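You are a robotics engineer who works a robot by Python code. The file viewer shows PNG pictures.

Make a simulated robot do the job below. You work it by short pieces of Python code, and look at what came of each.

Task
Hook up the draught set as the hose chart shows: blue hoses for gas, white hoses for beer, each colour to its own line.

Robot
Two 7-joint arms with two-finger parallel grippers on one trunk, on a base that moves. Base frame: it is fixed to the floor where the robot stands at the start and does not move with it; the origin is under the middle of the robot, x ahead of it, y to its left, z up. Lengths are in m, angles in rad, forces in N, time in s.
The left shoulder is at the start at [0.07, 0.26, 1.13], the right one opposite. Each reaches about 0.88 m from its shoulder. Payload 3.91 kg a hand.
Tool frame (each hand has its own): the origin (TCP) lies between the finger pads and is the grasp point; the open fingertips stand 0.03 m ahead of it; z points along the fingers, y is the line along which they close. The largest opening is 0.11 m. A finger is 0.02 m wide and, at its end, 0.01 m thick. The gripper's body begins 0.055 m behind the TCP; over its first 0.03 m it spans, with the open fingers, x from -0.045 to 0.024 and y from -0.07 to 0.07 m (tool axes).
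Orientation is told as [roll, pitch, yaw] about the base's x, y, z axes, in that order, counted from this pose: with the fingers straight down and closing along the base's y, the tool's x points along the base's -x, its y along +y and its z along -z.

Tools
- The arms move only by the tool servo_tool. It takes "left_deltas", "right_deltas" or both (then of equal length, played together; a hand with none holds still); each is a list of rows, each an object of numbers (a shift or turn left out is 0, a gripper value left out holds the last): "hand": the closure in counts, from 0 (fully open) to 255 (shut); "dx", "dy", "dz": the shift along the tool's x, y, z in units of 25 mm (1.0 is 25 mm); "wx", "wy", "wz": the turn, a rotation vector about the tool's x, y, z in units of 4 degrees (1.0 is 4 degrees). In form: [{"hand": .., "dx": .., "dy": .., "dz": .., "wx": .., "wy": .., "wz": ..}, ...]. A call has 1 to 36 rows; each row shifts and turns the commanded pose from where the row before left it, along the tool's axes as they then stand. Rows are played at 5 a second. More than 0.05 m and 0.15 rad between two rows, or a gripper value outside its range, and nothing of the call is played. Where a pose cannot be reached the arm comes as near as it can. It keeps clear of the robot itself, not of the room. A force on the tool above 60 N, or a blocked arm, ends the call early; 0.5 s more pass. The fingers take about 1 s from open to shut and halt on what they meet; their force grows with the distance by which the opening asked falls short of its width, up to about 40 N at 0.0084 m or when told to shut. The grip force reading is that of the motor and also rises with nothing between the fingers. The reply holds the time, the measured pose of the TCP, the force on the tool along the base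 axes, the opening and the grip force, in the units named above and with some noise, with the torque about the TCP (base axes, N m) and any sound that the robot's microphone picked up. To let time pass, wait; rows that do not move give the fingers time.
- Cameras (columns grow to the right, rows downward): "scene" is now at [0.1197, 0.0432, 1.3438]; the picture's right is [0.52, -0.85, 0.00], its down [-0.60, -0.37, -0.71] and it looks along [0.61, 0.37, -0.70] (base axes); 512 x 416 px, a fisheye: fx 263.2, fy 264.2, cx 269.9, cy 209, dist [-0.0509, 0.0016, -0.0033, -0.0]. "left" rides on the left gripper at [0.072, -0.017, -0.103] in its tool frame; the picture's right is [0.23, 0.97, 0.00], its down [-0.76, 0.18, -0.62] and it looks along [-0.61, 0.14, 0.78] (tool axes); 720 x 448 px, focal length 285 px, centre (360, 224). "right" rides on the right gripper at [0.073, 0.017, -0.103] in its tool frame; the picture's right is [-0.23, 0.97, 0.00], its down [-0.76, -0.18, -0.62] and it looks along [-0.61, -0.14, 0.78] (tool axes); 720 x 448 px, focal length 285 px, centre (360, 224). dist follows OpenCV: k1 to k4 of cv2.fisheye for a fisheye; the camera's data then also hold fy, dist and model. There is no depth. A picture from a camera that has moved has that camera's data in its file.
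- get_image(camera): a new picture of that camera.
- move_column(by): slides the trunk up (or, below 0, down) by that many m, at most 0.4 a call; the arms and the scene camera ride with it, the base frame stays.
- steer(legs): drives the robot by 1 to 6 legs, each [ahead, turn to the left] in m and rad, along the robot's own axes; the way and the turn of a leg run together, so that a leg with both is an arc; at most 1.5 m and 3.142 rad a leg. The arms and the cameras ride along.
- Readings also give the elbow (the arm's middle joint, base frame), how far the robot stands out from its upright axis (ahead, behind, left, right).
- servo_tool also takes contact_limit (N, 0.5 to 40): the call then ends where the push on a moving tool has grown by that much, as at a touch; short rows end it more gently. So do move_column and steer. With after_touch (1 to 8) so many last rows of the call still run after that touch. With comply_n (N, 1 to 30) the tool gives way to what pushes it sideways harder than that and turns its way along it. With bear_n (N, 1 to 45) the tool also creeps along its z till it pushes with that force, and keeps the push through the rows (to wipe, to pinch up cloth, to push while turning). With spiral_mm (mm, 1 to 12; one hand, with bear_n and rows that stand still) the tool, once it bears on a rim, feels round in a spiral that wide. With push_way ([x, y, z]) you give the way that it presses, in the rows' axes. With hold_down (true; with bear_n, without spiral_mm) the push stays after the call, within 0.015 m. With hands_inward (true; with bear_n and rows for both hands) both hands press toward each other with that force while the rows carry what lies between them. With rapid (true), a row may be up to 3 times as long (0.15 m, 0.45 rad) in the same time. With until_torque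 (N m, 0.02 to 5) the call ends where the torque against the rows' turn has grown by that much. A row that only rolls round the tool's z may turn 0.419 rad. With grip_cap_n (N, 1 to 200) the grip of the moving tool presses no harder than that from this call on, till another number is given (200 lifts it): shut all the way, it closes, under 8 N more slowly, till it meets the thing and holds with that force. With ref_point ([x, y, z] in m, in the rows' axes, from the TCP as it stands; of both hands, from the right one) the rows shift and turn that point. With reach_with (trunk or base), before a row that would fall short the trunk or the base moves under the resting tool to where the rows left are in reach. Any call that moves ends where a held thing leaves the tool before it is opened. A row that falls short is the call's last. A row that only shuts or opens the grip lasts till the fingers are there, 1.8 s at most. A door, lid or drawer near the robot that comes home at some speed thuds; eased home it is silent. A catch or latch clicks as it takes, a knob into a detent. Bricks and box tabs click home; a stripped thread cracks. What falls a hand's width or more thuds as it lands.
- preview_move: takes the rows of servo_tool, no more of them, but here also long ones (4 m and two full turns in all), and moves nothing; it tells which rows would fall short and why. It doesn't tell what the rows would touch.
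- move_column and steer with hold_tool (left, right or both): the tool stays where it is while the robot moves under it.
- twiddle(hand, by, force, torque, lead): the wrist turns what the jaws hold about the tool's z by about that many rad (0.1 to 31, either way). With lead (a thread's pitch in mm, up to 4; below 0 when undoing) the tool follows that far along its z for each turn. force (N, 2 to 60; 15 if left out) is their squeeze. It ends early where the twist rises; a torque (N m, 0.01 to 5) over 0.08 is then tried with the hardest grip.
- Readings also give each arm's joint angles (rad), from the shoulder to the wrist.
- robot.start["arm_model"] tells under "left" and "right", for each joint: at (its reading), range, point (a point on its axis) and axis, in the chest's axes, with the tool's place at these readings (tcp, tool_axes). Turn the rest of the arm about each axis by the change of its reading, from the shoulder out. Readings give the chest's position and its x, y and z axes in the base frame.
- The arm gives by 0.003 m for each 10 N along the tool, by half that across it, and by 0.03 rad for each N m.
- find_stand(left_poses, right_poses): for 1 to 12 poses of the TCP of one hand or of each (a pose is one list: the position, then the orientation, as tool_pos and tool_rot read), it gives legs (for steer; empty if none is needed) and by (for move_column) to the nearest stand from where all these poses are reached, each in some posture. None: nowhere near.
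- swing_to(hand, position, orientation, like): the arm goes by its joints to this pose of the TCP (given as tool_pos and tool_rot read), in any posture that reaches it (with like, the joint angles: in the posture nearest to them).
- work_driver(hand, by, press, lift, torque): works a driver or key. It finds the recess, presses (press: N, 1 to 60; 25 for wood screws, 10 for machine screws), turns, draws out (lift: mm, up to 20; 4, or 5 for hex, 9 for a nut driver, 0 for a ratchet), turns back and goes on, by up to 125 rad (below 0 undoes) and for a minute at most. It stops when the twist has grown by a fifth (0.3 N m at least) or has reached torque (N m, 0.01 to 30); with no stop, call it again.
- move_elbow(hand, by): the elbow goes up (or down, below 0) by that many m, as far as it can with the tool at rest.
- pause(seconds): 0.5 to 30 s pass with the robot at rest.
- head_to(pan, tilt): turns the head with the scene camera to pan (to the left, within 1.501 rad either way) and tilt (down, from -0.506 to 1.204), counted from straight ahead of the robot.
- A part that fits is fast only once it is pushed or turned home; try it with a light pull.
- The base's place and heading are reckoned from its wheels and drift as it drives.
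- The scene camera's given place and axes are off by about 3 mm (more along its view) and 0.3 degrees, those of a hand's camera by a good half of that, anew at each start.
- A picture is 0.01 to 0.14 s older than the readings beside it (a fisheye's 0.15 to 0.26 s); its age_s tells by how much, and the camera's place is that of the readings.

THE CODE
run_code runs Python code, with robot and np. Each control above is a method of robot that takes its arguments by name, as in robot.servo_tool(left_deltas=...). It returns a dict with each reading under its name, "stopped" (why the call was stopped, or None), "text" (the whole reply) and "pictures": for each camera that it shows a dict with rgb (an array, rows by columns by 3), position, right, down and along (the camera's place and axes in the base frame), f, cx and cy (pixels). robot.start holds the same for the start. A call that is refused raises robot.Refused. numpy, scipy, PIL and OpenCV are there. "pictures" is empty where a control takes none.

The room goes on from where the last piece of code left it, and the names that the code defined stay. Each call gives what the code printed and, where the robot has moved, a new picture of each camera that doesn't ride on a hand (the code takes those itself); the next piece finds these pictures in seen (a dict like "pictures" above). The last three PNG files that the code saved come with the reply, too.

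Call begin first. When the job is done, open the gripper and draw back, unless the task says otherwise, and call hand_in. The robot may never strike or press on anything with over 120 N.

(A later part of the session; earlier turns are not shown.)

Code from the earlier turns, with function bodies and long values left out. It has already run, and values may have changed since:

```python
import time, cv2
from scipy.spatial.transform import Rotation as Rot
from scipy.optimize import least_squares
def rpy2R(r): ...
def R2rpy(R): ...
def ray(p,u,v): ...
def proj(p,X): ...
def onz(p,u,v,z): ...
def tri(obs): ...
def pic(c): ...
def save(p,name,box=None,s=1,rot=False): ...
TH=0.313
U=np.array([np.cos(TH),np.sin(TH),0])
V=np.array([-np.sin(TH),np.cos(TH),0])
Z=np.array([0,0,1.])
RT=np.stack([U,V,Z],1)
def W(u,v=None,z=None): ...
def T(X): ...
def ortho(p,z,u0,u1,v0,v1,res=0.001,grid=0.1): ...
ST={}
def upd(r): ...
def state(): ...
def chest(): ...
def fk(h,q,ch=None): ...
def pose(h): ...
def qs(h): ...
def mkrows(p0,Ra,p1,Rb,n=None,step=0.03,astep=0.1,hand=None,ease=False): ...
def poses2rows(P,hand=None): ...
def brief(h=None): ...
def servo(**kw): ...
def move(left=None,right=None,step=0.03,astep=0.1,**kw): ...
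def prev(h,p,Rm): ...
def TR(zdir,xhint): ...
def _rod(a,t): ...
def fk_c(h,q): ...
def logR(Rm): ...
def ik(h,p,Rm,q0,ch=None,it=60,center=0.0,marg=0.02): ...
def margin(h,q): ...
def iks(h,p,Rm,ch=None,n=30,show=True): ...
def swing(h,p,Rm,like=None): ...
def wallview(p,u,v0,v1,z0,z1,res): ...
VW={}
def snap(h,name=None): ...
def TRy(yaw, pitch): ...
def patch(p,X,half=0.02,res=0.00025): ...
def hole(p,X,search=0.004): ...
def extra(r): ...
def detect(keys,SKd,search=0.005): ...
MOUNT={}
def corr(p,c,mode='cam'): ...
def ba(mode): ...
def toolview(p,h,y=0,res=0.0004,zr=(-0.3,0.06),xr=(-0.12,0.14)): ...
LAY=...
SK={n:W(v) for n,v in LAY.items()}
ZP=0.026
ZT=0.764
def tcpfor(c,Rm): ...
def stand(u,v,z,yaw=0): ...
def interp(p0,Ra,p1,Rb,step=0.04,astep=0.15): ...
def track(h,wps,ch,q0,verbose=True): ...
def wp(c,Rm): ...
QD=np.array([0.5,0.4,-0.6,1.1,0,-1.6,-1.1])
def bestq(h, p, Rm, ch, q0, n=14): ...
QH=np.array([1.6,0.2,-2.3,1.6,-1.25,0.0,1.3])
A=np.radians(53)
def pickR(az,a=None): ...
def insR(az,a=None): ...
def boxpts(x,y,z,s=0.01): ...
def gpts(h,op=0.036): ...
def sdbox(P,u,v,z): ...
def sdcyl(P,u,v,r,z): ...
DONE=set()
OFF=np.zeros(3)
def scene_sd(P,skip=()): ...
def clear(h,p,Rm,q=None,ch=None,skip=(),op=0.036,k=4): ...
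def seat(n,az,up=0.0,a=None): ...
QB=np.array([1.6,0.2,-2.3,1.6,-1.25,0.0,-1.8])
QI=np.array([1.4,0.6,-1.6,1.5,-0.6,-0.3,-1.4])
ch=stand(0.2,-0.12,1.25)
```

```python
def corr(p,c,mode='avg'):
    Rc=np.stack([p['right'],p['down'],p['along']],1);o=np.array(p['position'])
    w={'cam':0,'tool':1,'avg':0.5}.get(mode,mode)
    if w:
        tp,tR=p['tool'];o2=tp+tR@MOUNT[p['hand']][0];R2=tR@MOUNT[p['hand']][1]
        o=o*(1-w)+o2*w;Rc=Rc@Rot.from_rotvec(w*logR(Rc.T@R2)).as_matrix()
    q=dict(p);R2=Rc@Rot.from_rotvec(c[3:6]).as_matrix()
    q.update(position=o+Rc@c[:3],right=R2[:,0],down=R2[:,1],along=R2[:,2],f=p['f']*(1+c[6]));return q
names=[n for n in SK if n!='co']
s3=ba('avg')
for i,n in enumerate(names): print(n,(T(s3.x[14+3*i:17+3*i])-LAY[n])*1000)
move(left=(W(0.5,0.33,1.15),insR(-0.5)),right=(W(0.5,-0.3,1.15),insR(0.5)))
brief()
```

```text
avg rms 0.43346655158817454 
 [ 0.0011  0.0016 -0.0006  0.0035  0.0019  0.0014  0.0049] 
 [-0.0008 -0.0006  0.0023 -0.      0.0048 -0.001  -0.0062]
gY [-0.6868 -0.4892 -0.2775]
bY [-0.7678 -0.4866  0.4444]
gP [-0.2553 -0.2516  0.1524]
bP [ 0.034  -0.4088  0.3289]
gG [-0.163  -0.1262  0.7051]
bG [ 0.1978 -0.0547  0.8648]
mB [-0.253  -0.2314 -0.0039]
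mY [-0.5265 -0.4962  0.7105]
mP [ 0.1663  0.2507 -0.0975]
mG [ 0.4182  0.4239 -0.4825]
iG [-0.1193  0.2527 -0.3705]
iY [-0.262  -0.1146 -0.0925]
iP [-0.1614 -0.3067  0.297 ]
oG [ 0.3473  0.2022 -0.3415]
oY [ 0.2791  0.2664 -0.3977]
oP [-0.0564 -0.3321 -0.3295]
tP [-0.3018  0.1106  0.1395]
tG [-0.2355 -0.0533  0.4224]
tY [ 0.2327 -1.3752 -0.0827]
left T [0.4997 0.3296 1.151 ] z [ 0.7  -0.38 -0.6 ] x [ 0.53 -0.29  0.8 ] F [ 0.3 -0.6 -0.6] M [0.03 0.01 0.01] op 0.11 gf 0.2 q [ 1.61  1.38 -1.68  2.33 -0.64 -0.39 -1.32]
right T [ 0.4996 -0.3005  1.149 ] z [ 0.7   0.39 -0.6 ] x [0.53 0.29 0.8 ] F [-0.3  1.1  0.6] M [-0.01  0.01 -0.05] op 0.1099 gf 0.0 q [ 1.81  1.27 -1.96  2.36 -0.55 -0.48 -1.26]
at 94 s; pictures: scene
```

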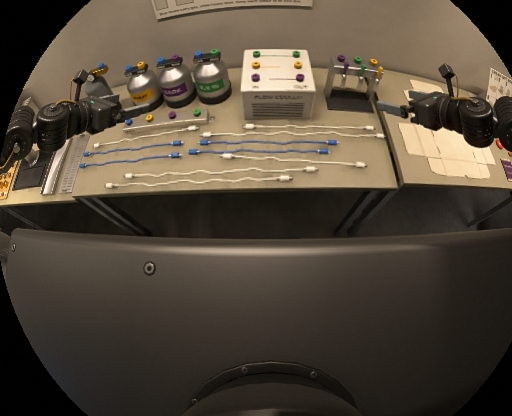

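```python
CAL={'left':s3.x[:7].copy(),'right':s3.x[7:14].copy()}
ORG=np.zeros(3)
def W(u,v=None,z=None): return RT@(np.array(u,float) if v is None else np.array([u,v,z],float))+ORG
def T(X): return (np.array(X,float)-ORG)@RT
def Tv(X): return np.array(X,float)@RT
def setframe(th,org):
    global TH,U,V,RT,ORG,OFF,SK
    TH=th;U=np.array([np.cos(TH),np.sin(TH),0]);V=np.array([-np.sin(TH),np.cos(TH),0]);RT=np.stack([U,V,Z],1);ORG=np.array(org,float);OFF=ORG@RT
    SK={n:W(v) for n,v in LAY.items()}
def seat(n,az,up=0.0,a=None): return wp(np.array(LAY[n])+[0,0,0.015+up],insR(az,a))
def brief(h=None):
    for k in ([h] if h else ['left','right']):
        p,Rm=pose(k)
        print(k,'plugpt',T(p+ZP*Rm[:,2]),'z',Tv(Rm[:,2]).round(2),'F',Tv(ST[k+'_force']).round(1),'M',Tv(ST[k+'_moment']).round(2),'op',ST[k+'_opening'],'gf',ST[k+'_gripper_force'],'q',qs(k).round(2))
def snap(h,name=None):
    p=pic(h);p['hand']=h;p['tool']=pose(h);p=corr(p,CAL[h])
    if name:VW[name]=p
    return p
def ortho(p,z,u0,u1,v0,v1,res=0.001,grid=0.1):
    us=np.arange(u1,u0,-res);vs=np.arange(v1,v0,-res)
    uu,vv=np.meshgrid(us,vs,indexing='ij')
    X=uu[...,None]*U+vv[...,None]*V+z*Z+ORG
    q=proj(p,X).astype(np.float32)
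    if p.get('model')!='fisheye': q[((X-p['position'])@p['along'])<=0]=-10
    im=cv2.remap(p['rgb'],q[...,0],q[...,1],cv2.INTER_CUBIC)
    if grid:
        for u in np.arange(np.ceil(u0/grid)*grid,u1,grid):
            y=int(round((u1-u)/res)); cv2.putText(im,f'{u:.2f}',(2,y+4),0,0.4,(255,0,0),1)
            for v in np.arange(np.ceil(v0/grid)*grid,v1,grid):
                cv2.drawMarker(im,(int(round((v1-v)/res)),y),(255,0,0),0,5,1)
        for v in np.arange(np.ceil(v0/grid)*grid,v1,grid):
            x=int(round((v1-v)/res)); cv2.putText(im,f'{v:.2f}',(x-15,12),0,0.4,(255,0,0),1)
    return im
def base():
    x,y,hd=ST['robot x, y, heading'];c=T(ST['chest position']);return c[0],c[1],np.arctan2(ST['chest axes'][0][1],ST['chest axes'][0][0])-TH
def wrap(a): return (a+np.pi)%(2*np.pi)-np.pi
def goto(u,v,yaw=0):
    u0,v0,h0=base();d=np.hypot(u-u0,v-v0);a=np.arctan2(v-v0,u-u0)
    if abs(wrap(a))>np.pi/2: a=wrap(a+np.pi);d=-d
    legs=[[0,wrap(a-h0)],[d,0],[0,wrap(yaw-a)]];legs=[[float(x),float(y)] for x,y in legs if abs(x)>0.003 or abs(y)>0.005]
    r=upd(robot.steer(legs=legs));extra(r);print('base',np.round(base(),3))
def register(views,search=0.009,yaw=True):
    for it in range(2):
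        O=[]
        for p in views:
            for n,X in SK.items():
                if n in DONE: continue
                hh=hole(p,X,search if it==0 else 0.004)
                if hh: O.append((p,n,hh[0]))
        if len(O)<2: print('too few',len(O));return
        c0=np.mean([SK[n] for p,n,c in O],0)
        def res(x):
            Rz=Rot.from_euler('z',x[3]).as_matrix()
            return np.r_[np.concatenate([proj(p,Rz@(SK[n]-c0)+c0+x[:3])-c for p,n,c in O]),x[3]/(0.02 if yaw else 1e-4),x[2]/0.001]
        s=least_squares(res,np.zeros(4),loss='soft_l1',f_scale=0.7,x_scale=0.001);x=s.x
        Rz=Rot.from_euler('z',x[3]).as_matrix()
        print('reg n',len(O),'shift mm',(Tv(x[:3])*1000).round(1),'yaw',x[3].round(4),'rms',np.sqrt(np.mean(s.fun[:-2]**2)).round(2))
        setframe(TH+x[3],Rz@(ORG-c0)+c0+x[:3])
setframe(TH,ORG)
goto(0.2,-0.12)
upd(robot.move_column(by=1.25-ST['chest position'][2]))
upd(robot.head_to(pan=0,tilt=0.7))
brief()
a=snap('left');b=snap('right')
save(np.vstack([a['rgb'],b['rgb']]),'a.png',s=1.3)
register([a,b])
```

```text
base [ 0.198 -0.121  0.001]
left plugpt [0.7151 0.203  1.0565] z [ 0.7  -0.37 -0.61] F [-0.5 -0.4 -0.4] M [0.04 0.02 0.  ] op 0.11 gf 0.1 q [ 1.62  1.38 -1.69  2.33 -0.63 -0.39 -1.31]
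right plugpt [ 0.7159 -0.409   1.0546] z [ 0.7   0.39 -0.6 ] F [ 0.5 -0.2 -0.2] M [0. 0. 0.] op 0.1099 gf 0.0 q [ 1.8   1.27 -1.95  2.36 -0.55 -0.48 -1.26]
reg n 16 shift mm [-2.9 -4.5  0.1] yaw -0.0053 rms 0.45
reg n 16 shift mm [-0.1 -0.1  0. ] yaw 0.0001 rms 0.45
at 102 s; pictures: scene, a.png
```

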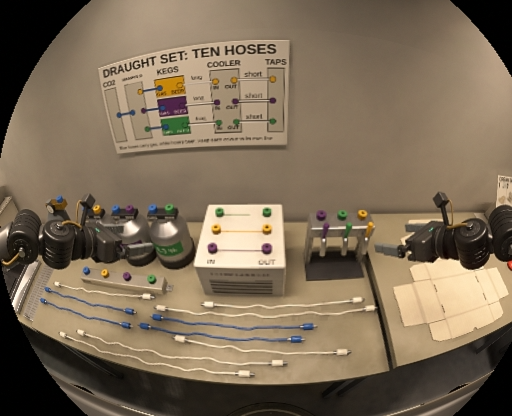

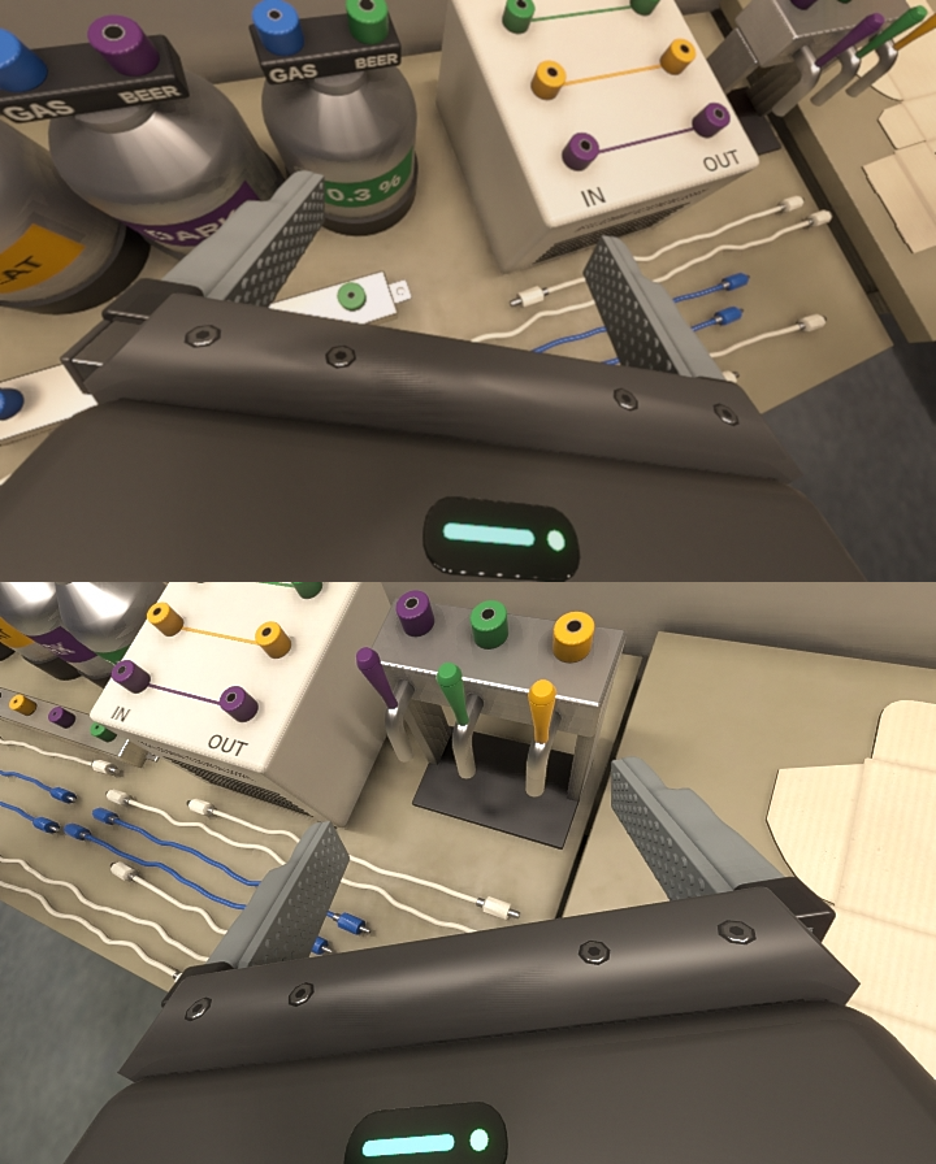

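```python
def mv(left=None,right=None,fix=0,**kw):
    a={k:wp(*v) for k,v in(('left',left),('right',right)) if v is not None}
    r=move(**a,**kw)
    for i in range(fix):
        if r['stopped']:break
        r=move(**a,**kw)
    return r
D=np.radians
mv(left=((0.62,0.15,0.95),insR(D(-60))),right=((0.68,-0.40,1.02),insR(D(50))))
mv(left=((0.60,0.17,0.86),insR(D(-90),D(40))));a=snap('left');brief('left')
mv(left=((0.59,0.14,0.85),TR([0,0,-1],[0,-1,0])));b=snap('left');brief('left')
save(np.vstack([a['rgb'],b['rgb']]),'a.png',s=1.3)
save(np.hstack([ortho(p,0.775,0.54,0.64,0.08,0.2,0.0002,0.02) for p in(a,b)]),'b.png')
```

```text
!!  left off by 0.0037 0.001
left plugpt [0.6014 0.1685 0.8596] z [-0.   -0.65 -0.76] F [-0.8  0.1  0. ] M [ 0.03 -0.02  0.01] op 0.11 gf 0.1 q [ 1.37  1.17 -1.93  1.96 -0.63  0.26 -2.41]
left plugpt [0.5916 0.1403 0.8516] z [ 0.  0. -1.] F [-0.6 -0.   0.3] M [-0.04 -0.01 -0.01] op 0.11 gf 0.0 q [ 1.56  0.66 -2.04  2.18 -1.18 -0.27 -1.67]
at 108 s; pictures: scene, a.png, b.png
```

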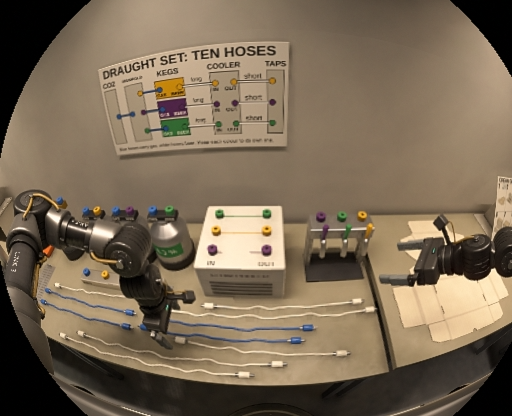

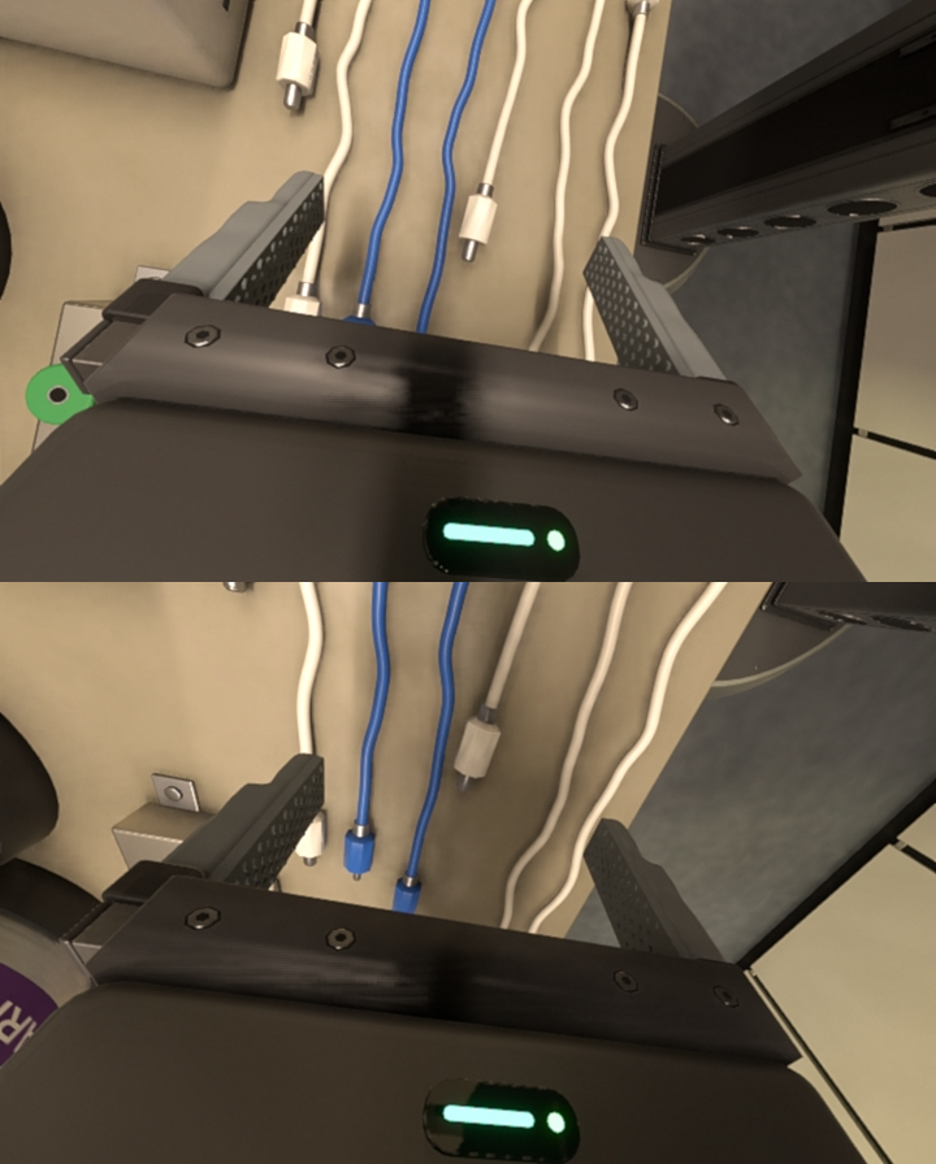

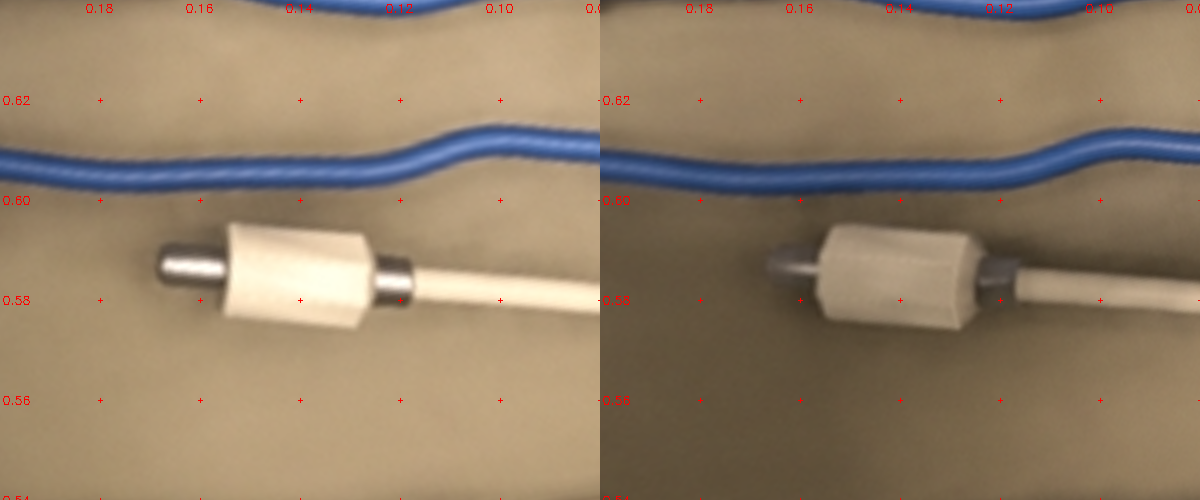

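```python
mv(left=((0.585,0.15,0.815),pickR(D(86))));c=snap('left');brief('left')
X=W(0.585,0.141,0.774);uv=proj(c,X).astype(int)
save(c,'a.png',s=1.5);save(c,'b.png',box=(uv[0]-60,uv[1]-50,uv[0]+60,uv[1]+50),s=8)
```

```text
left plugpt [0.5835 0.1501 0.8138] z [ 0.04  0.6  -0.8 ] F [0.5 1.  0.2] M [0.01 0.02 0.01] op 0.11 gf 0.0 q [ 1.54 -0.03 -2.46  1.95 -1.36 -0.13 -1.23]
at 110 s; pictures: scene, a.png, b.png
```

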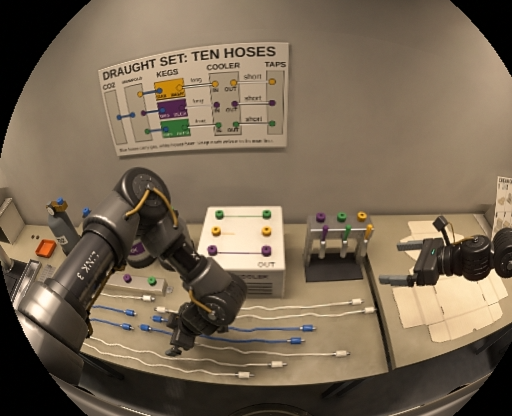

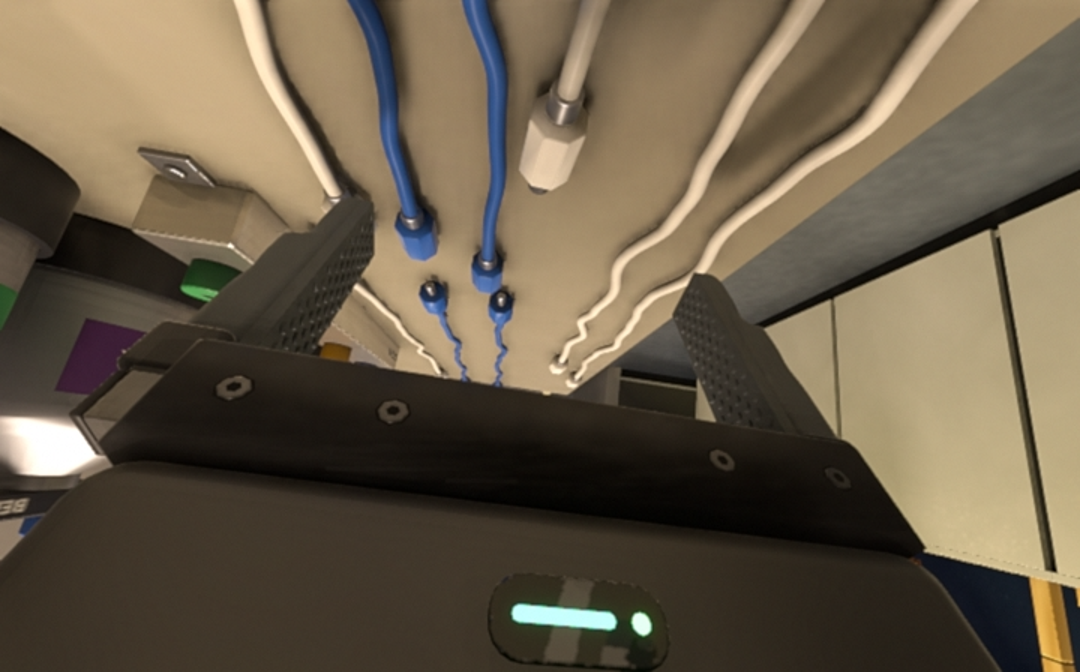

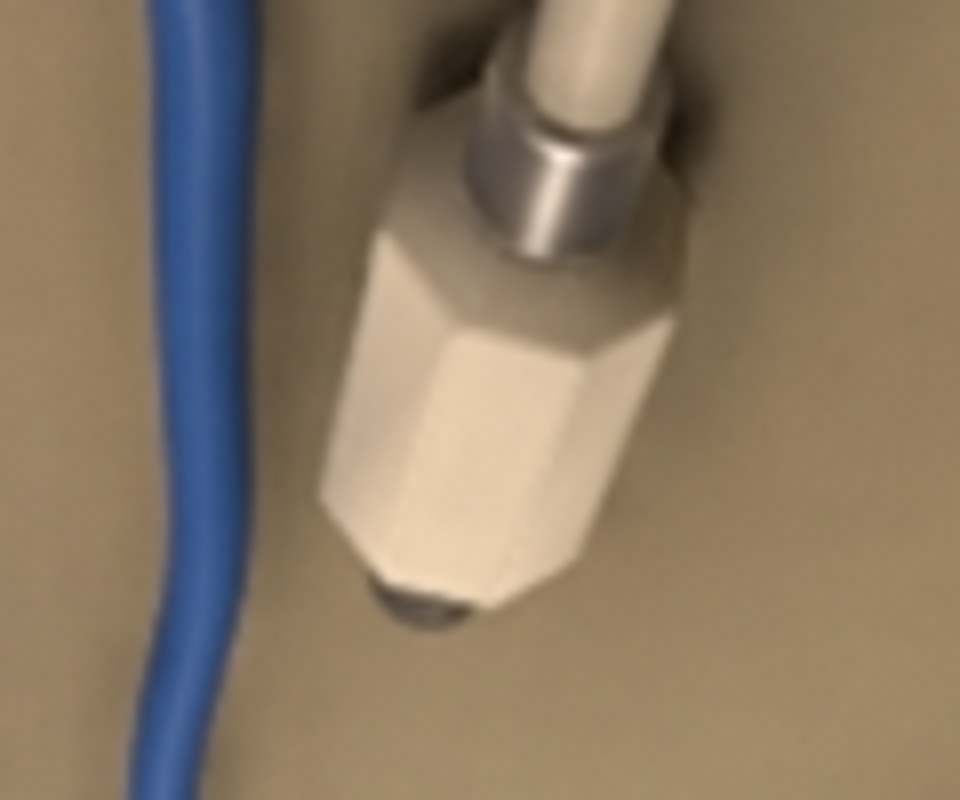

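```python
def grip(h,op=None,counts=None,n=1,**kw):
    c=counts if counts is not None else float(np.clip(255*(1-op/0.11),0,255))
    return servo(**{h+'_deltas':[dict(hand=c)]*n},**kw)
def rel(h,dw,n=None,step=0.02,hand=None,**kw):
    # shift in table axes
    p,Rm=pose(h);d=RT@np.array(dw,float)
    return servo(**{h+'_deltas':mkrows(p,Rm,p+d,Rm,n=n,step=step,hand=hand)},**kw)
grip('left',0.004)
mv(left=((0.556,0.17,0.79),pickR(D(90))));brief('left')
r=rel('left',(0,0,-0.025),n=15,contact_limit=3);brief('left')
p,Rm=pose('left');print('lowest corner',T(p+0.03*Rm[:,2]+0.01*Rm[:,0]), 'by joints',T(fk('left',qs('left'))[0]+0.03*Rm[:,2]+0.01*Rm[:,0]))
rel('left',(0,0,0.05))
PW,PL=0.018,0.026
def plugmodel(c,n,up=Z):
    n=n/np.linalg.norm(n);s=np.cross(up,n);s/=np.linalg.norm(s);t=np.cross(n,s)
    def ring(r,x,k,ph=0): a=ph+np.arange(k)*2*np.pi/k;return c+x*n+r*(np.cos(a)[:,None]*s+np.sin(a)[:,None]*t)
    return ring
def plugpolys(p,c,n,up=Z,gas=False):
    ring=plugmodel(c,n,up);rn=0.003 if gas else 0.0043;ro=PW/2/np.cos(np.pi/8)
    parts=[np.vstack([ring(ro,PL/2,8,np.pi/8),ring(ro,-PL/2,8,np.pi/8)]),
           np.vstack([ring(rn,PL/2,12),ring(rn,PL/2+0.014-rn,12),ring(rn*.7,PL/2+0.014-.3*rn,12),ring(0.0002,PL/2+0.014,3)]),
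           np.vstack([ring(0.0048,-PL/2,12),ring(0.0048,-PL/2-0.01,12)]),
           np.vstack([ring(0.0033,-PL/2-0.01,12),ring(0.0033,-PL/2-0.024,12)])]
    return [cv2.convexHull(proj(p,P).astype(np.float32))[:,0] for P in parts]
def overlay(p,c,n,up=Z,gas=False,size=400,half=None):
    uv=proj(p,c);half=half or 0.04*p['f']/((c-p['position'])@p['along']);s=size/(2*half)
    M=np.array([[s,0,size/2-s*uv[0]],[0,s,size/2-s*uv[1]]])
    im=cv2.warpAffine(p['rgb'],M,(size,size),flags=cv2.INTER_CUBIC)
    for P in plugpolys(p,c,n,up,gas): cv2.polylines(im,[np.int32((P*s+M[:,2])*16)],True,(255,0,0),1,cv2.LINE_AA,4)
    return im
save(np.hstack([overlay(p,W(0.585,0.141,0.774),RT@[np.cos(D(86)),np.sin(D(86)),0]) for p in(a,b,c)]),'a.png')
```

```text
left plugpt [0.5582 0.1715 0.7902] z [-0.    0.61 -0.79] F [-0.1 -0.4 -0.2] M [ 0.02 -0.02 -0.01] op 0.005 gf 0.1 q [ 1.47  0.   -2.49  1.95 -1.35 -0.18 -1.15]
  >> stopped in row 15 (left hand): the force on the tool changed by as much as was asked; the commanded pose now lies on the row's line, as far along as the tool got ["stopped in row 15 (left hand): the force on the tool changed by as much as was asked; the commanded pose now lies on the row's line, as far along as the tool got"]
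left plugpt [0.5575 0.1692 0.7682] z [-0.    0.61 -0.79] F [0.  0.  0.5] M [ 0.04 -0.03  0.04] op 0.005 gf 0.1 q [ 1.42 -0.   -2.51  1.88 -1.34 -0.2  -1.18]
lowest corner [0.5575 0.1637 0.7589] by joints [0.559  0.1645 0.7598]
at 118 s; pictures: scene, a.png
```

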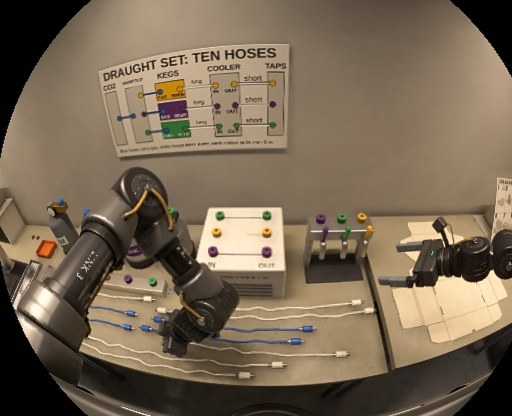

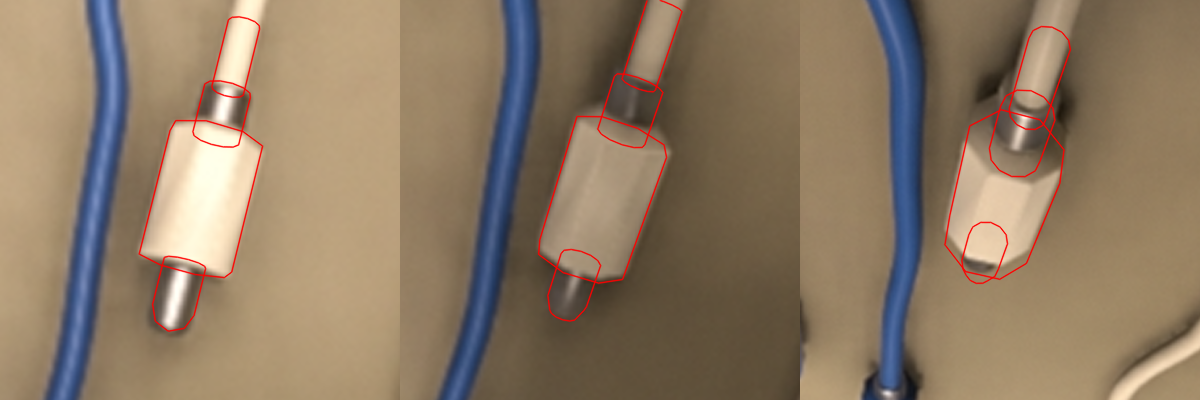

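```python
from scipy.ndimage import map_coordinates
from scipy.optimize import minimize
def edgepts(polys,n=(48,16,16,10)):
    P=[];N=[]
    for i,pl in enumerate(polys):
        pl=pl.astype(float);q=np.roll(pl,-1,0);L_=np.linalg.norm(q-pl,axis=1);cs=np.r_[0,np.cumsum(L_)]
        s=(np.arange(n[i])+.5)/n[i]*cs[-1];k=np.searchsorted(cs,s)-1;t=(s-cs[k])/np.maximum(L_[k],1e-9)
        pt=pl[k]+(q[k]-pl[k])*t[:,None];d=(q[k]-pl[k])/np.maximum(L_[k],1e-9)[:,None];nr=np.stack([d[:,1],-d[:,0]],1)
        keep=np.ones(len(pt),bool)
        for j,o in enumerate(polys):
            if j!=i and (i!=0): keep&=np.array([cv2.pointPolygonTest(o,(float(x),float(y)),True)<-0.3 for x,y in pt])
        P.append(pt[keep]);N.append(nr[keep])
    return np.vstack(P),np.vstack(N)
def prep(p,sig):
    k=('g',sig)
    if k not in p:
        f=cv2.GaussianBlur(np.log(p['rgb'].astype(np.float32)+12),(0,0),sig)
        p[k]=np.concatenate([cv2.Sobel(f,cv2.CV_32F,1,0)/8,cv2.Sobel(f,cv2.CV_32F,0,1)/8],2)
    return p[k]
def escore(p,polys,sig):
    g=prep(p,sig);P,N=edgepts(polys)
    v=np.stack([map_coordinates(g[...,c],[P[:,1],P[:,0]],order=1) for c in range(6)],1)
    dn=v[:,:3]*N[:,:1]+v[:,3:]*N[:,1:];dt=-v[:,:3]*N[:,1:]+v[:,3:]*N[:,:1]
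    m=np.linalg.norm(dn,axis=1)-0.5*np.linalg.norm(dt,axis=1)
    return np.mean(np.tanh(m*sig/0.15))
def nvec(az,el=0): return RT@np.array([np.cos(az)*np.cos(el),np.sin(az)*np.cos(el),np.sin(el)])
def fitplug(views,c0,az0,gas=False,freez=False,rad=0.0):
    def f(x,sig):
        c=W(np.array(c0)+np.array([x[0],x[1],x[3] if freez else 0])*0.001)
        return -np.mean([escore(p,plugpolys(p,c,nvec(az0+x[2]*0.03),gas=gas),sig) for p in views])
    x=np.zeros(4 if freez else 3)
    if rad:
        g=np.arange(-rad,rad+1e-6,0.003)*1000
        cand=[np.r_[a_,b_,0,0][:len(x)] for a_ in g for b_ in g];sc=[f(c,2.0) for c in cand]
        st=[cand[i] for i in np.argsort(sc)[:3]]
    else: st=[x]
    best=None
    for x in st:
        for sig in(2.0,0.8):
            s=minimize(f,x,args=(sig,),method='Nelder-Mead',options=dict(initial_simplex=np.vstack([x,x+np.eye(len(x))*sig]),xatol=0.05,fatol=1e-4));x=s.x
        if best is None or s.fun<best.fun: best=s
    x=best.x
    return np.array(c0)+np.array([x[0],x[1],x[3] if freez else 0])*0.001,az0+x[2]*0.03,-best.fun
t=time.time()
cc,az,sc=fitplug([a,b,c],(0.585,0.141,0.771),D(86),freez=True);print(cc,np.degrees(az),sc,time.time()-t)
for p in (a,b,c): print(fitplug([p],(0.58,0.145,cc[2]),D(90),rad=0.009))
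save(np.hstack([overlay(p,W(cc),nvec(az)) for p in(a,b,c)]),'a.png')
```

```text
[0.585  0.1406 0.7716] 85.44711906998663 0.6488861785327947 1.1134648323059082
(array([0.5843, 0.1401, 0.7716]), np.float64(1.5148243089211422), np.float64(0.6792392558797388))
(array([0.5846, 0.1412, 0.7716]), np.float64(1.5041149927561044), np.float64(0.7017239267606602))
(array([0.5853, 0.1403, 0.7716]), np.float64(1.5034584162240574), np.float64(0.6440288659440352))
at 118 s; pictures: a.png
```

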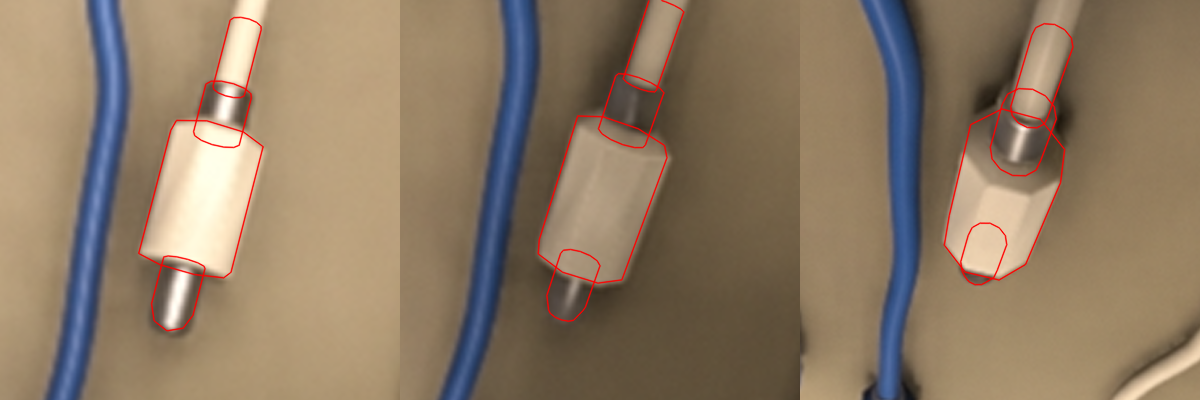

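```python
ZA=0.7712;ZT=0.7615
AH={'left':D(53),'right':D(50)}
def ntool(a): return np.array([-np.sin(a),0,np.cos(a)])
def pcnom(a): return np.array([0,0,0.0245])+0.002*ntool(a)
PC={h:pcnom(AH[h]) for h in AH}
EST={}
def upd(r):
    EST.clear()
    for k,v in r.items():
        if k not in('pictures',): ST[k]=v
    return r
def rawpose(h): return np.array(ST[h+'_tool_pos']),rpy2R(ST[h+'_tool_rot'])
def pose(h): return EST[h] if h in EST else rawpose(h)
def snap(h,name=None):
    p=pic(h);p['hand']=h;p['tool']=rawpose(h)
    q=corr(p,np.zeros(7));Rc=np.stack([q['right'],q['down'],q['along']],1);Rt=Rc@MOUNT[h][1].T
    Rt=Rot.from_matrix(Rt).as_matrix()
    EST[h]=(q['position']-Rt@MOUNT[h][0],Rt)
    p=corr(p,CAL[h]);p['est']=EST[h]
    if name:VW[name]=p
    return p
def wph(h,c,Rm): return W(c)-Rm@PC[h],Rm
def mv(left=None,right=None,**kw):
    return move(**{k:wph(k,*v) for k,v in(('left',left),('right',right)) if v is not None},**kw)
def plugc(h): p,Rm=pose(h);return T(p+Rm@PC[h])
def brief(h=None):
    for k in ([h] if h else ['left','right']):
        p,Rm=pose(k)
        print(k,'plug',plugc(k),'z',Tv(Rm[:,2]).round(2),'F',Tv(ST[k+'_force']).round(1),'M',Tv(ST[k+'_moment']).round(2),'op',ST[k+'_opening'],'gf',ST[k+'_gripper_force'],'q',qs(k).round(2))
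def extra(r):
    ks=('t:','left_','right_','trunk travel','robot x','stands out','chest ','head pan','left joints allow','right joints allow')
    e=[l for l in r['text'].split('\n') if l and not l.startswith(ks)]
    if r['stopped'] and not any(r['stopped'] in l for l in e): e.append(r['stopped'])
    if e: print('  >>',e)
def vertR(az): return pickR(az,np.pi/2)
def locate(h,c0,az0,gas=False,rad=0.012,dz=0.075):
    n=np.array([np.cos(az0),np.sin(az0),0])
    mv(**{h:(np.array([c0[0],c0[1],ZA+dz])+0.0*n,vertR(az0))})
    p=snap(h);c,az,sc=fitplug([p],(c0[0],c0[1],ZA),az0,gas,rad=rad)
    print('plug',c,np.degrees(az).round(1),round(sc,2));return p,c,az
mv(left=((0.6,0.25,0.9),vertR(D(90))),right=((0.6,-0.36,0.95),insR(D(70),D(35))))
grip('left',0.036);grip('right',0.04)
p,c,az=locate('right',(0.552,-0.318),D(-93))
mv(right=(c+[0,0,0.03],pickR(az,AH['right'])));p2=snap('right');c2,az2,sc=fitplug([p2],c,az);print(c2,np.degrees(az2),sc);brief()
save(np.hstack([overlay(p,W(c),nvec(az)),overlay(p2,W(c2),nvec(az2))]),'a.png')
```

```text
plug [ 0.5521 -0.3124  0.7712] -93.9 0.7
[ 0.5526 -0.3093  0.7712] -93.93126164664129 0.6172721061411924
left plug [0.6012 0.2487 0.8997] z [ 0.   -0.01 -1.  ] F [-0.4  0.4 -0.8] M [ 0.01 -0.    0.01] op 0.0359 gf 0.0 q [ 1.78  0.97 -2.12  2.18 -1.18 -0.12 -2.  ]
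right plug [ 0.5509 -0.3126  0.8008] z [-0.05 -0.64 -0.77] F [ 0.8 -0.1 -0.4] M [0.04 0.01 0.02] op 0.04 gf 0.1 q [ 1.49 -0.24 -2.43  1.81 -1.37  0.09 -1.04]
at 127 s; pictures: scene, a.png
```

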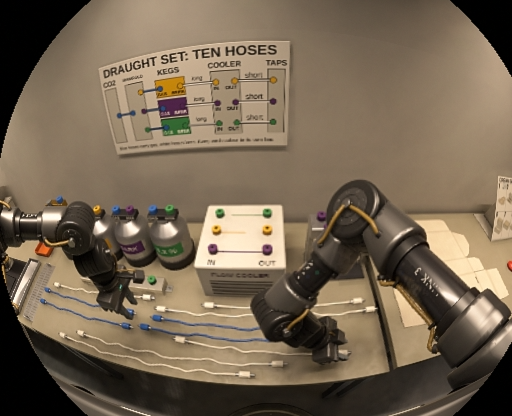

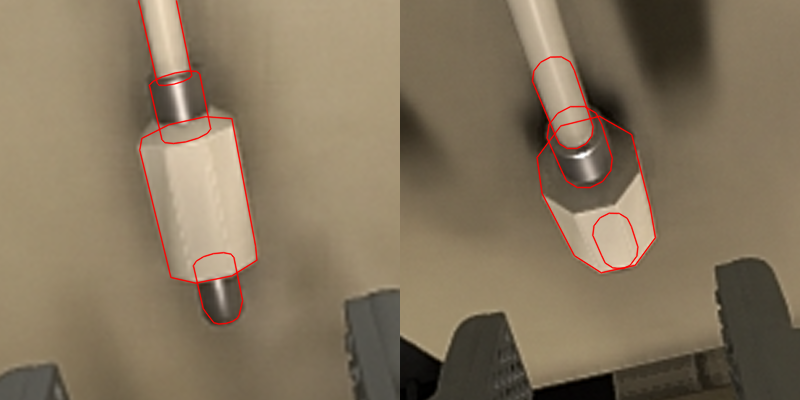

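```python
c3,az3,sc=fitplug([p,p2],c,az,freez=True);print(c3,np.degrees(az3),sc)
r=mv(right=([c3[0],c3[1],ZA],pickR(az3,AH['right'])),step=0.004,contact_limit=3);brief('right')
p3=snap('right');brief('right')
c4,az4,sc=fitplug([p,p2,p3],c3,az3,freez=True);print(c4,np.degrees(az4),sc)
save(np.hstack([overlay(q,W(c4),nvec(az4)) for q in(p,p2,p3)]),'a.png')
```

```text
[ 0.5519 -0.3129  0.7696] -93.91934110475404 0.6231114437174463
right plug [ 0.5517 -0.3146  0.7709] z [-0.05 -0.64 -0.77] F [-0.4  0.1 -0.2] M [-0.02 -0.    0.01] op 0.04 gf 0.0 q [ 1.42 -0.25 -2.48  1.72 -1.35  0.06 -1.08]
right plug [ 0.5513 -0.3135  0.7704] z [-0.05 -0.64 -0.77] F [-0.4  0.1 -0.2] M [-0.02 -0.    0.01] op 0.04 gf 0.0 q [ 1.42 -0.25 -2.48  1.72 -1.35  0.06 -1.08]
[ 0.5521 -0.3131  0.7691] -94.05492014897393 0.5638409271399637
at 129 s; pictures: scene, a.png
```

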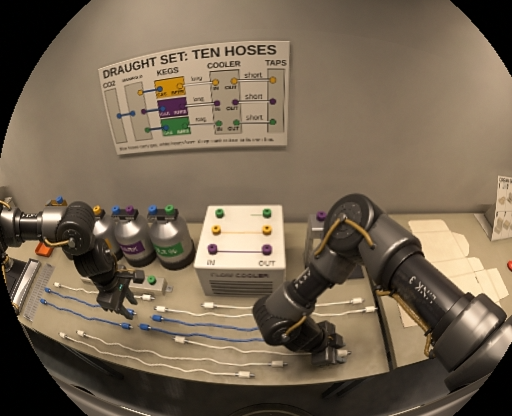

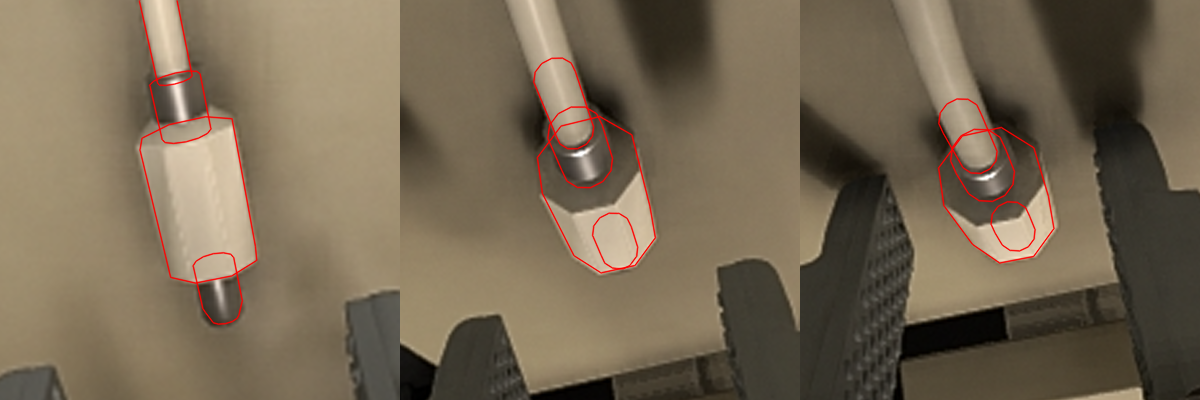

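```python
def inhand(h,p,gas=False,axial=None,tilt=False):
    tp,tR=p['est'];a=AH[h];n0=ntool(a);t0=np.array([-np.cos(a),0,-np.sin(a)])
    def mk(x):
        c=pcnom(a)+x[0]*0.001*t0+x[1]*0.001*np.array([0,1,0])+(axial or 0)*n0
        n=ntool(a+(x[2]*0.02 if tilt else 0));return c,n
    def f(x,sig):
        c,n=mk(x);return -escore(p,plugpolys(p,tp+tR@c,tR@n,tR@t0,gas),sig)
    x=np.zeros(3 if tilt else 2)
    for sig in(1.5,0.8):
        s=minimize(f,x,args=(sig,),method='Nelder-Mead',options=dict(initial_simplex=np.vstack([x,x+np.eye(len(x))*sig]),xatol=0.05,fatol=1e-4));x=s.x
    c,n=mk(x);print(h,'in hand: up,side mm, tilt',x.round(2),round(-s.fun,2))
    return c,overlay(p,tp+tR@c,tR@n,tR@t0,gas),x
grip('right',counts=255);brief('right')
p4=snap('right');_,i1,_=inhand('right',p4)
rel('right',(0,0,0.015));rel('right',(-0.01,-0.05,0.005),step=0.01);brief('right')
p5=snap('right');_,i2,_=inhand('right',p5)
save(np.hstack([i1,i2]),'a.png');save(p5,'b.png')
```

```text
right plug [ 0.5522 -0.3145  0.771 ] z [-0.05 -0.64 -0.77] F [-0.3  0.8 -0.4] M [0.01 0.02 0.04] op 0.0178 gf 40.3 q [ 1.42 -0.25 -2.48  1.72 -1.35  0.06 -1.08]
right in hand: up,side mm, tilt [-1.71 -0.45] 0.58
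right plug [ 0.5426 -0.3648  0.7917] z [-0.05 -0.64 -0.77] F [ 0.  -0.5 -1.1] M [ 0.01 -0.    0.01] op 0.0178 gf 40.2 q [ 1.47 -0.13 -2.48  1.91 -1.35 -0.02 -1.02]
right in hand: up,side mm, tilt [-2.18 -0.07] 0.54
at 132 s; pictures: scene, a.png, b.png
```

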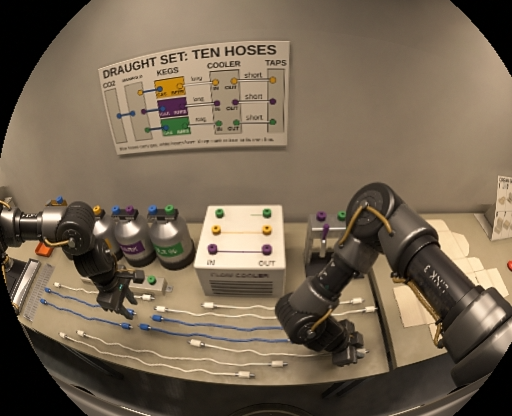

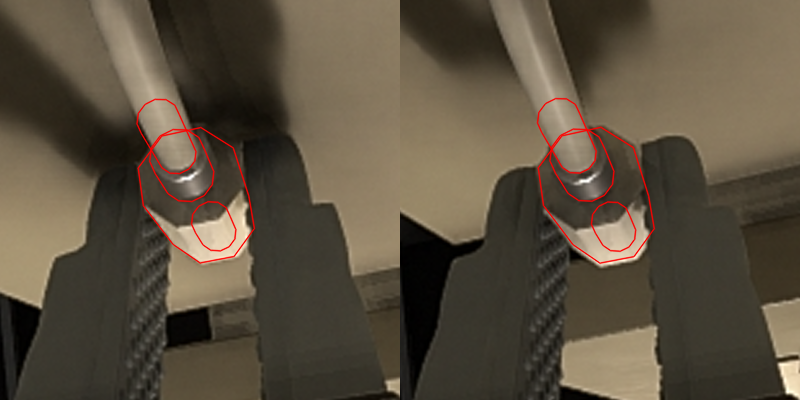

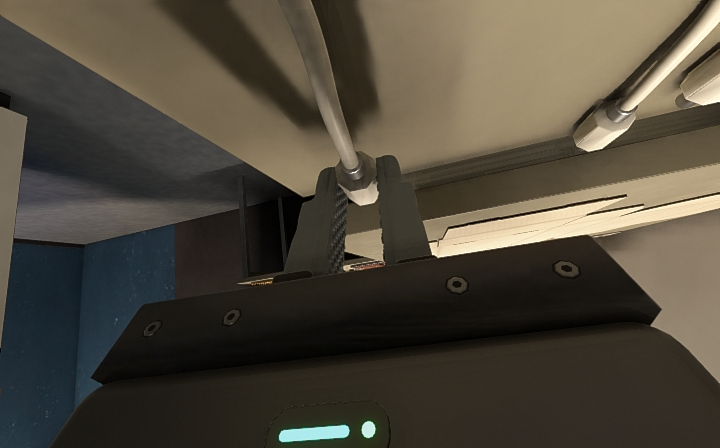

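```python
PC['right']=pcnom(AH['right'])-0.002*np.array([-np.cos(AH['right']),0,-np.sin(AH['right'])])
mv(right=((0.55,-0.35,0.82),vertR(D(-92))))
mv(right=((0.56,-0.32,0.83),insR(D(85),AH['right'])));brief('right')
p6=snap('right');_,i1,_=inhand('right',p6)
s=pic('scene');save(ortho(s,ZA,0.45,0.8,-0.5,0.35,0.001),'a.png');save(p6,'b.png')
```

```text
right plug [ 0.5593 -0.3209  0.8295] z [ 0.07  0.76 -0.65] F [ 0.5  1.6 -0.4] M [-0.07  0.    0.03] op 0.0178 gf 39.9 q [ 1.14  1.12 -1.98  2.08 -0.27  0.08 -2.39]
right in hand: up,side mm, tilt [1.59 0.06] 0.26
at 136 s; pictures: scene, a.png, b.png
```

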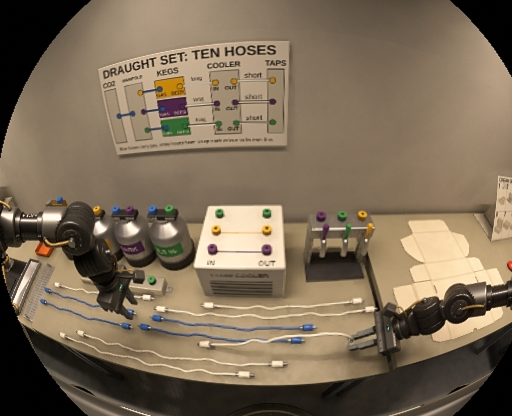

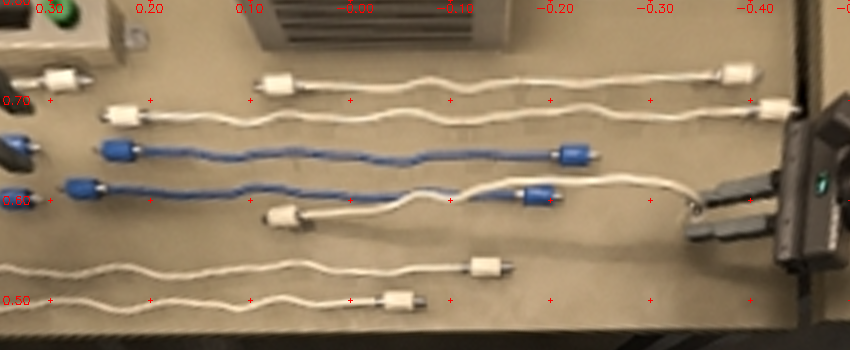

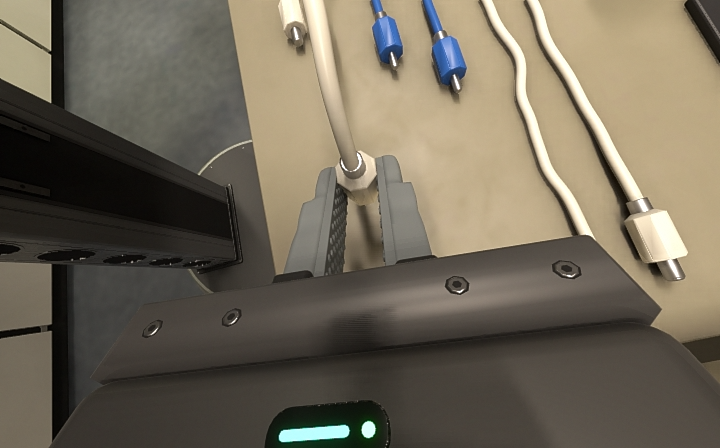

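```python
mv(left=((0.56,0.16,0.86),insR(D(-60),D(50))))
mv(left=((0.53,0.09,0.82),insR(D(-30),D(70))));brief('left')
a=snap('left');save(a,'a.png',s=1.5)
```

```text
left plug [0.5306 0.0895 0.8207] z [ 0.82 -0.47 -0.34] F [-0.6 -0.  -0.4] M [-0.02 -0.    0.01] op 0.0359 gf 0.2 q [ 0.37  0.94 -2.03  2.18  1.2  -0.23 -2.77]
at 141 s; pictures: scene, a.png
```

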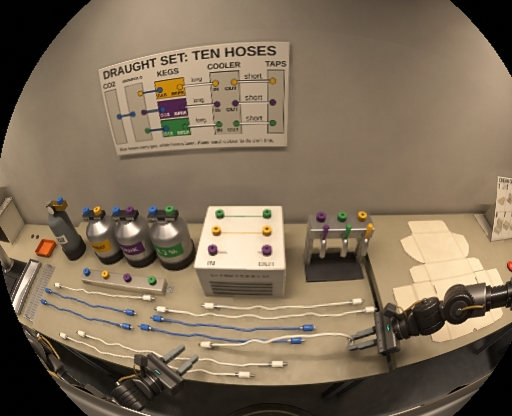

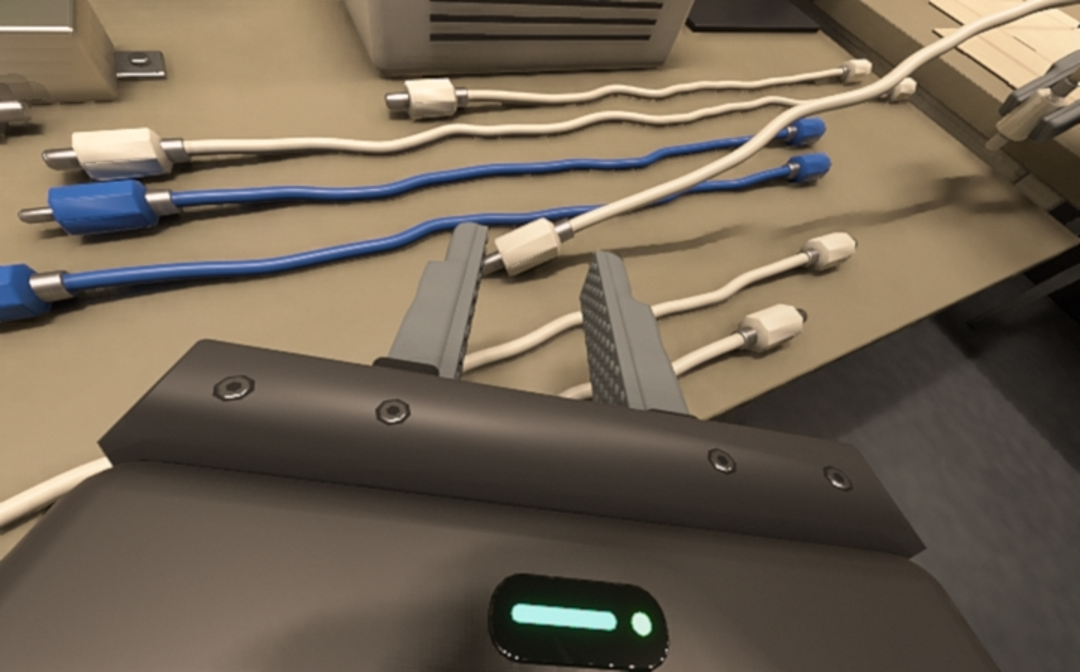

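```python
def fit5(views,c0,az0,el0=0,gas=False,rad=0.0):
    def mk(x):
        el=el0+x[4]*0.03
        return np.array(c0)+np.array([x[0],x[1],x[3]])*0.001,az0+x[2]*0.03,el
    def f(x,sig):
        c,az,el=mk(x)
        zc=ZA-0.009+max(0.009*np.cos(el)+0.013*abs(np.sin(el)),-0.0227*np.sin(el)+0.0043)
        return -np.mean([escore(p,plugpolys(p,W(c),nvec(az,el),gas=gas),sig) for p in views])+0.005*((c[2]-zc)/0.0015)**2
    st=[np.zeros(5)]
    if rad:
        g=np.arange(-rad,rad+1e-6,0.003)*1000
        cand=[np.r_[a_,b_,0,0,0] for a_ in g for b_ in g];sc=[f(c,2.0) for c in cand];st=[cand[i] for i in np.argsort(sc)[:3]]
    best=None
    for x in st:
        for sig in(2.0,0.8):
            s=minimize(f,x,args=(sig,),method='Nelder-Mead',options=dict(initial_simplex=np.vstack([x,x+np.eye(5)*sig]),xatol=0.05,fatol=1e-4));x=s.x
        if best is None or s.fun<best.fun: best=s
    c,az,el=mk(best.x);print('fit',c,np.degrees([az,el]).round(1),round(-best.fun,2));return c,az,el
c,az,el=fit5([a],(0.578,0.067,0.774),D(88),D(-14),rad=0.012);i1=overlay(a,W(c),nvec(az,el))
mv(right=((0.555,-0.355,0.795),pickR(D(-93),D(80))));brief('right')
a2=snap('left');c,az,el=fit5([a2],(0.578,0.075,0.771),D(88),D(0),rad=0.018)
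save(np.hstack([i1,overlay(a2,W(c),nvec(az,el))]),'a.png');save(a2,'b.png')
```

```text
fit [0.5774 0.0618 0.7765] [ 92.4 -16. ] 0.75
right plug [ 0.5549 -0.3548  0.7942] z [-0.01 -0.18 -0.98] F [-0.3 -0.1 -0.9] M [-0.03 -0.02  0.01] op 0.0178 gf 40.7 q [ 1.48  0.38 -2.21  2.15 -1.21 -0.39 -1.32]
fit [0.5854 0.0649 0.7718] [97.5  2.9] 0.55
at 143 s; pictures: scene, a.png, b.png
```

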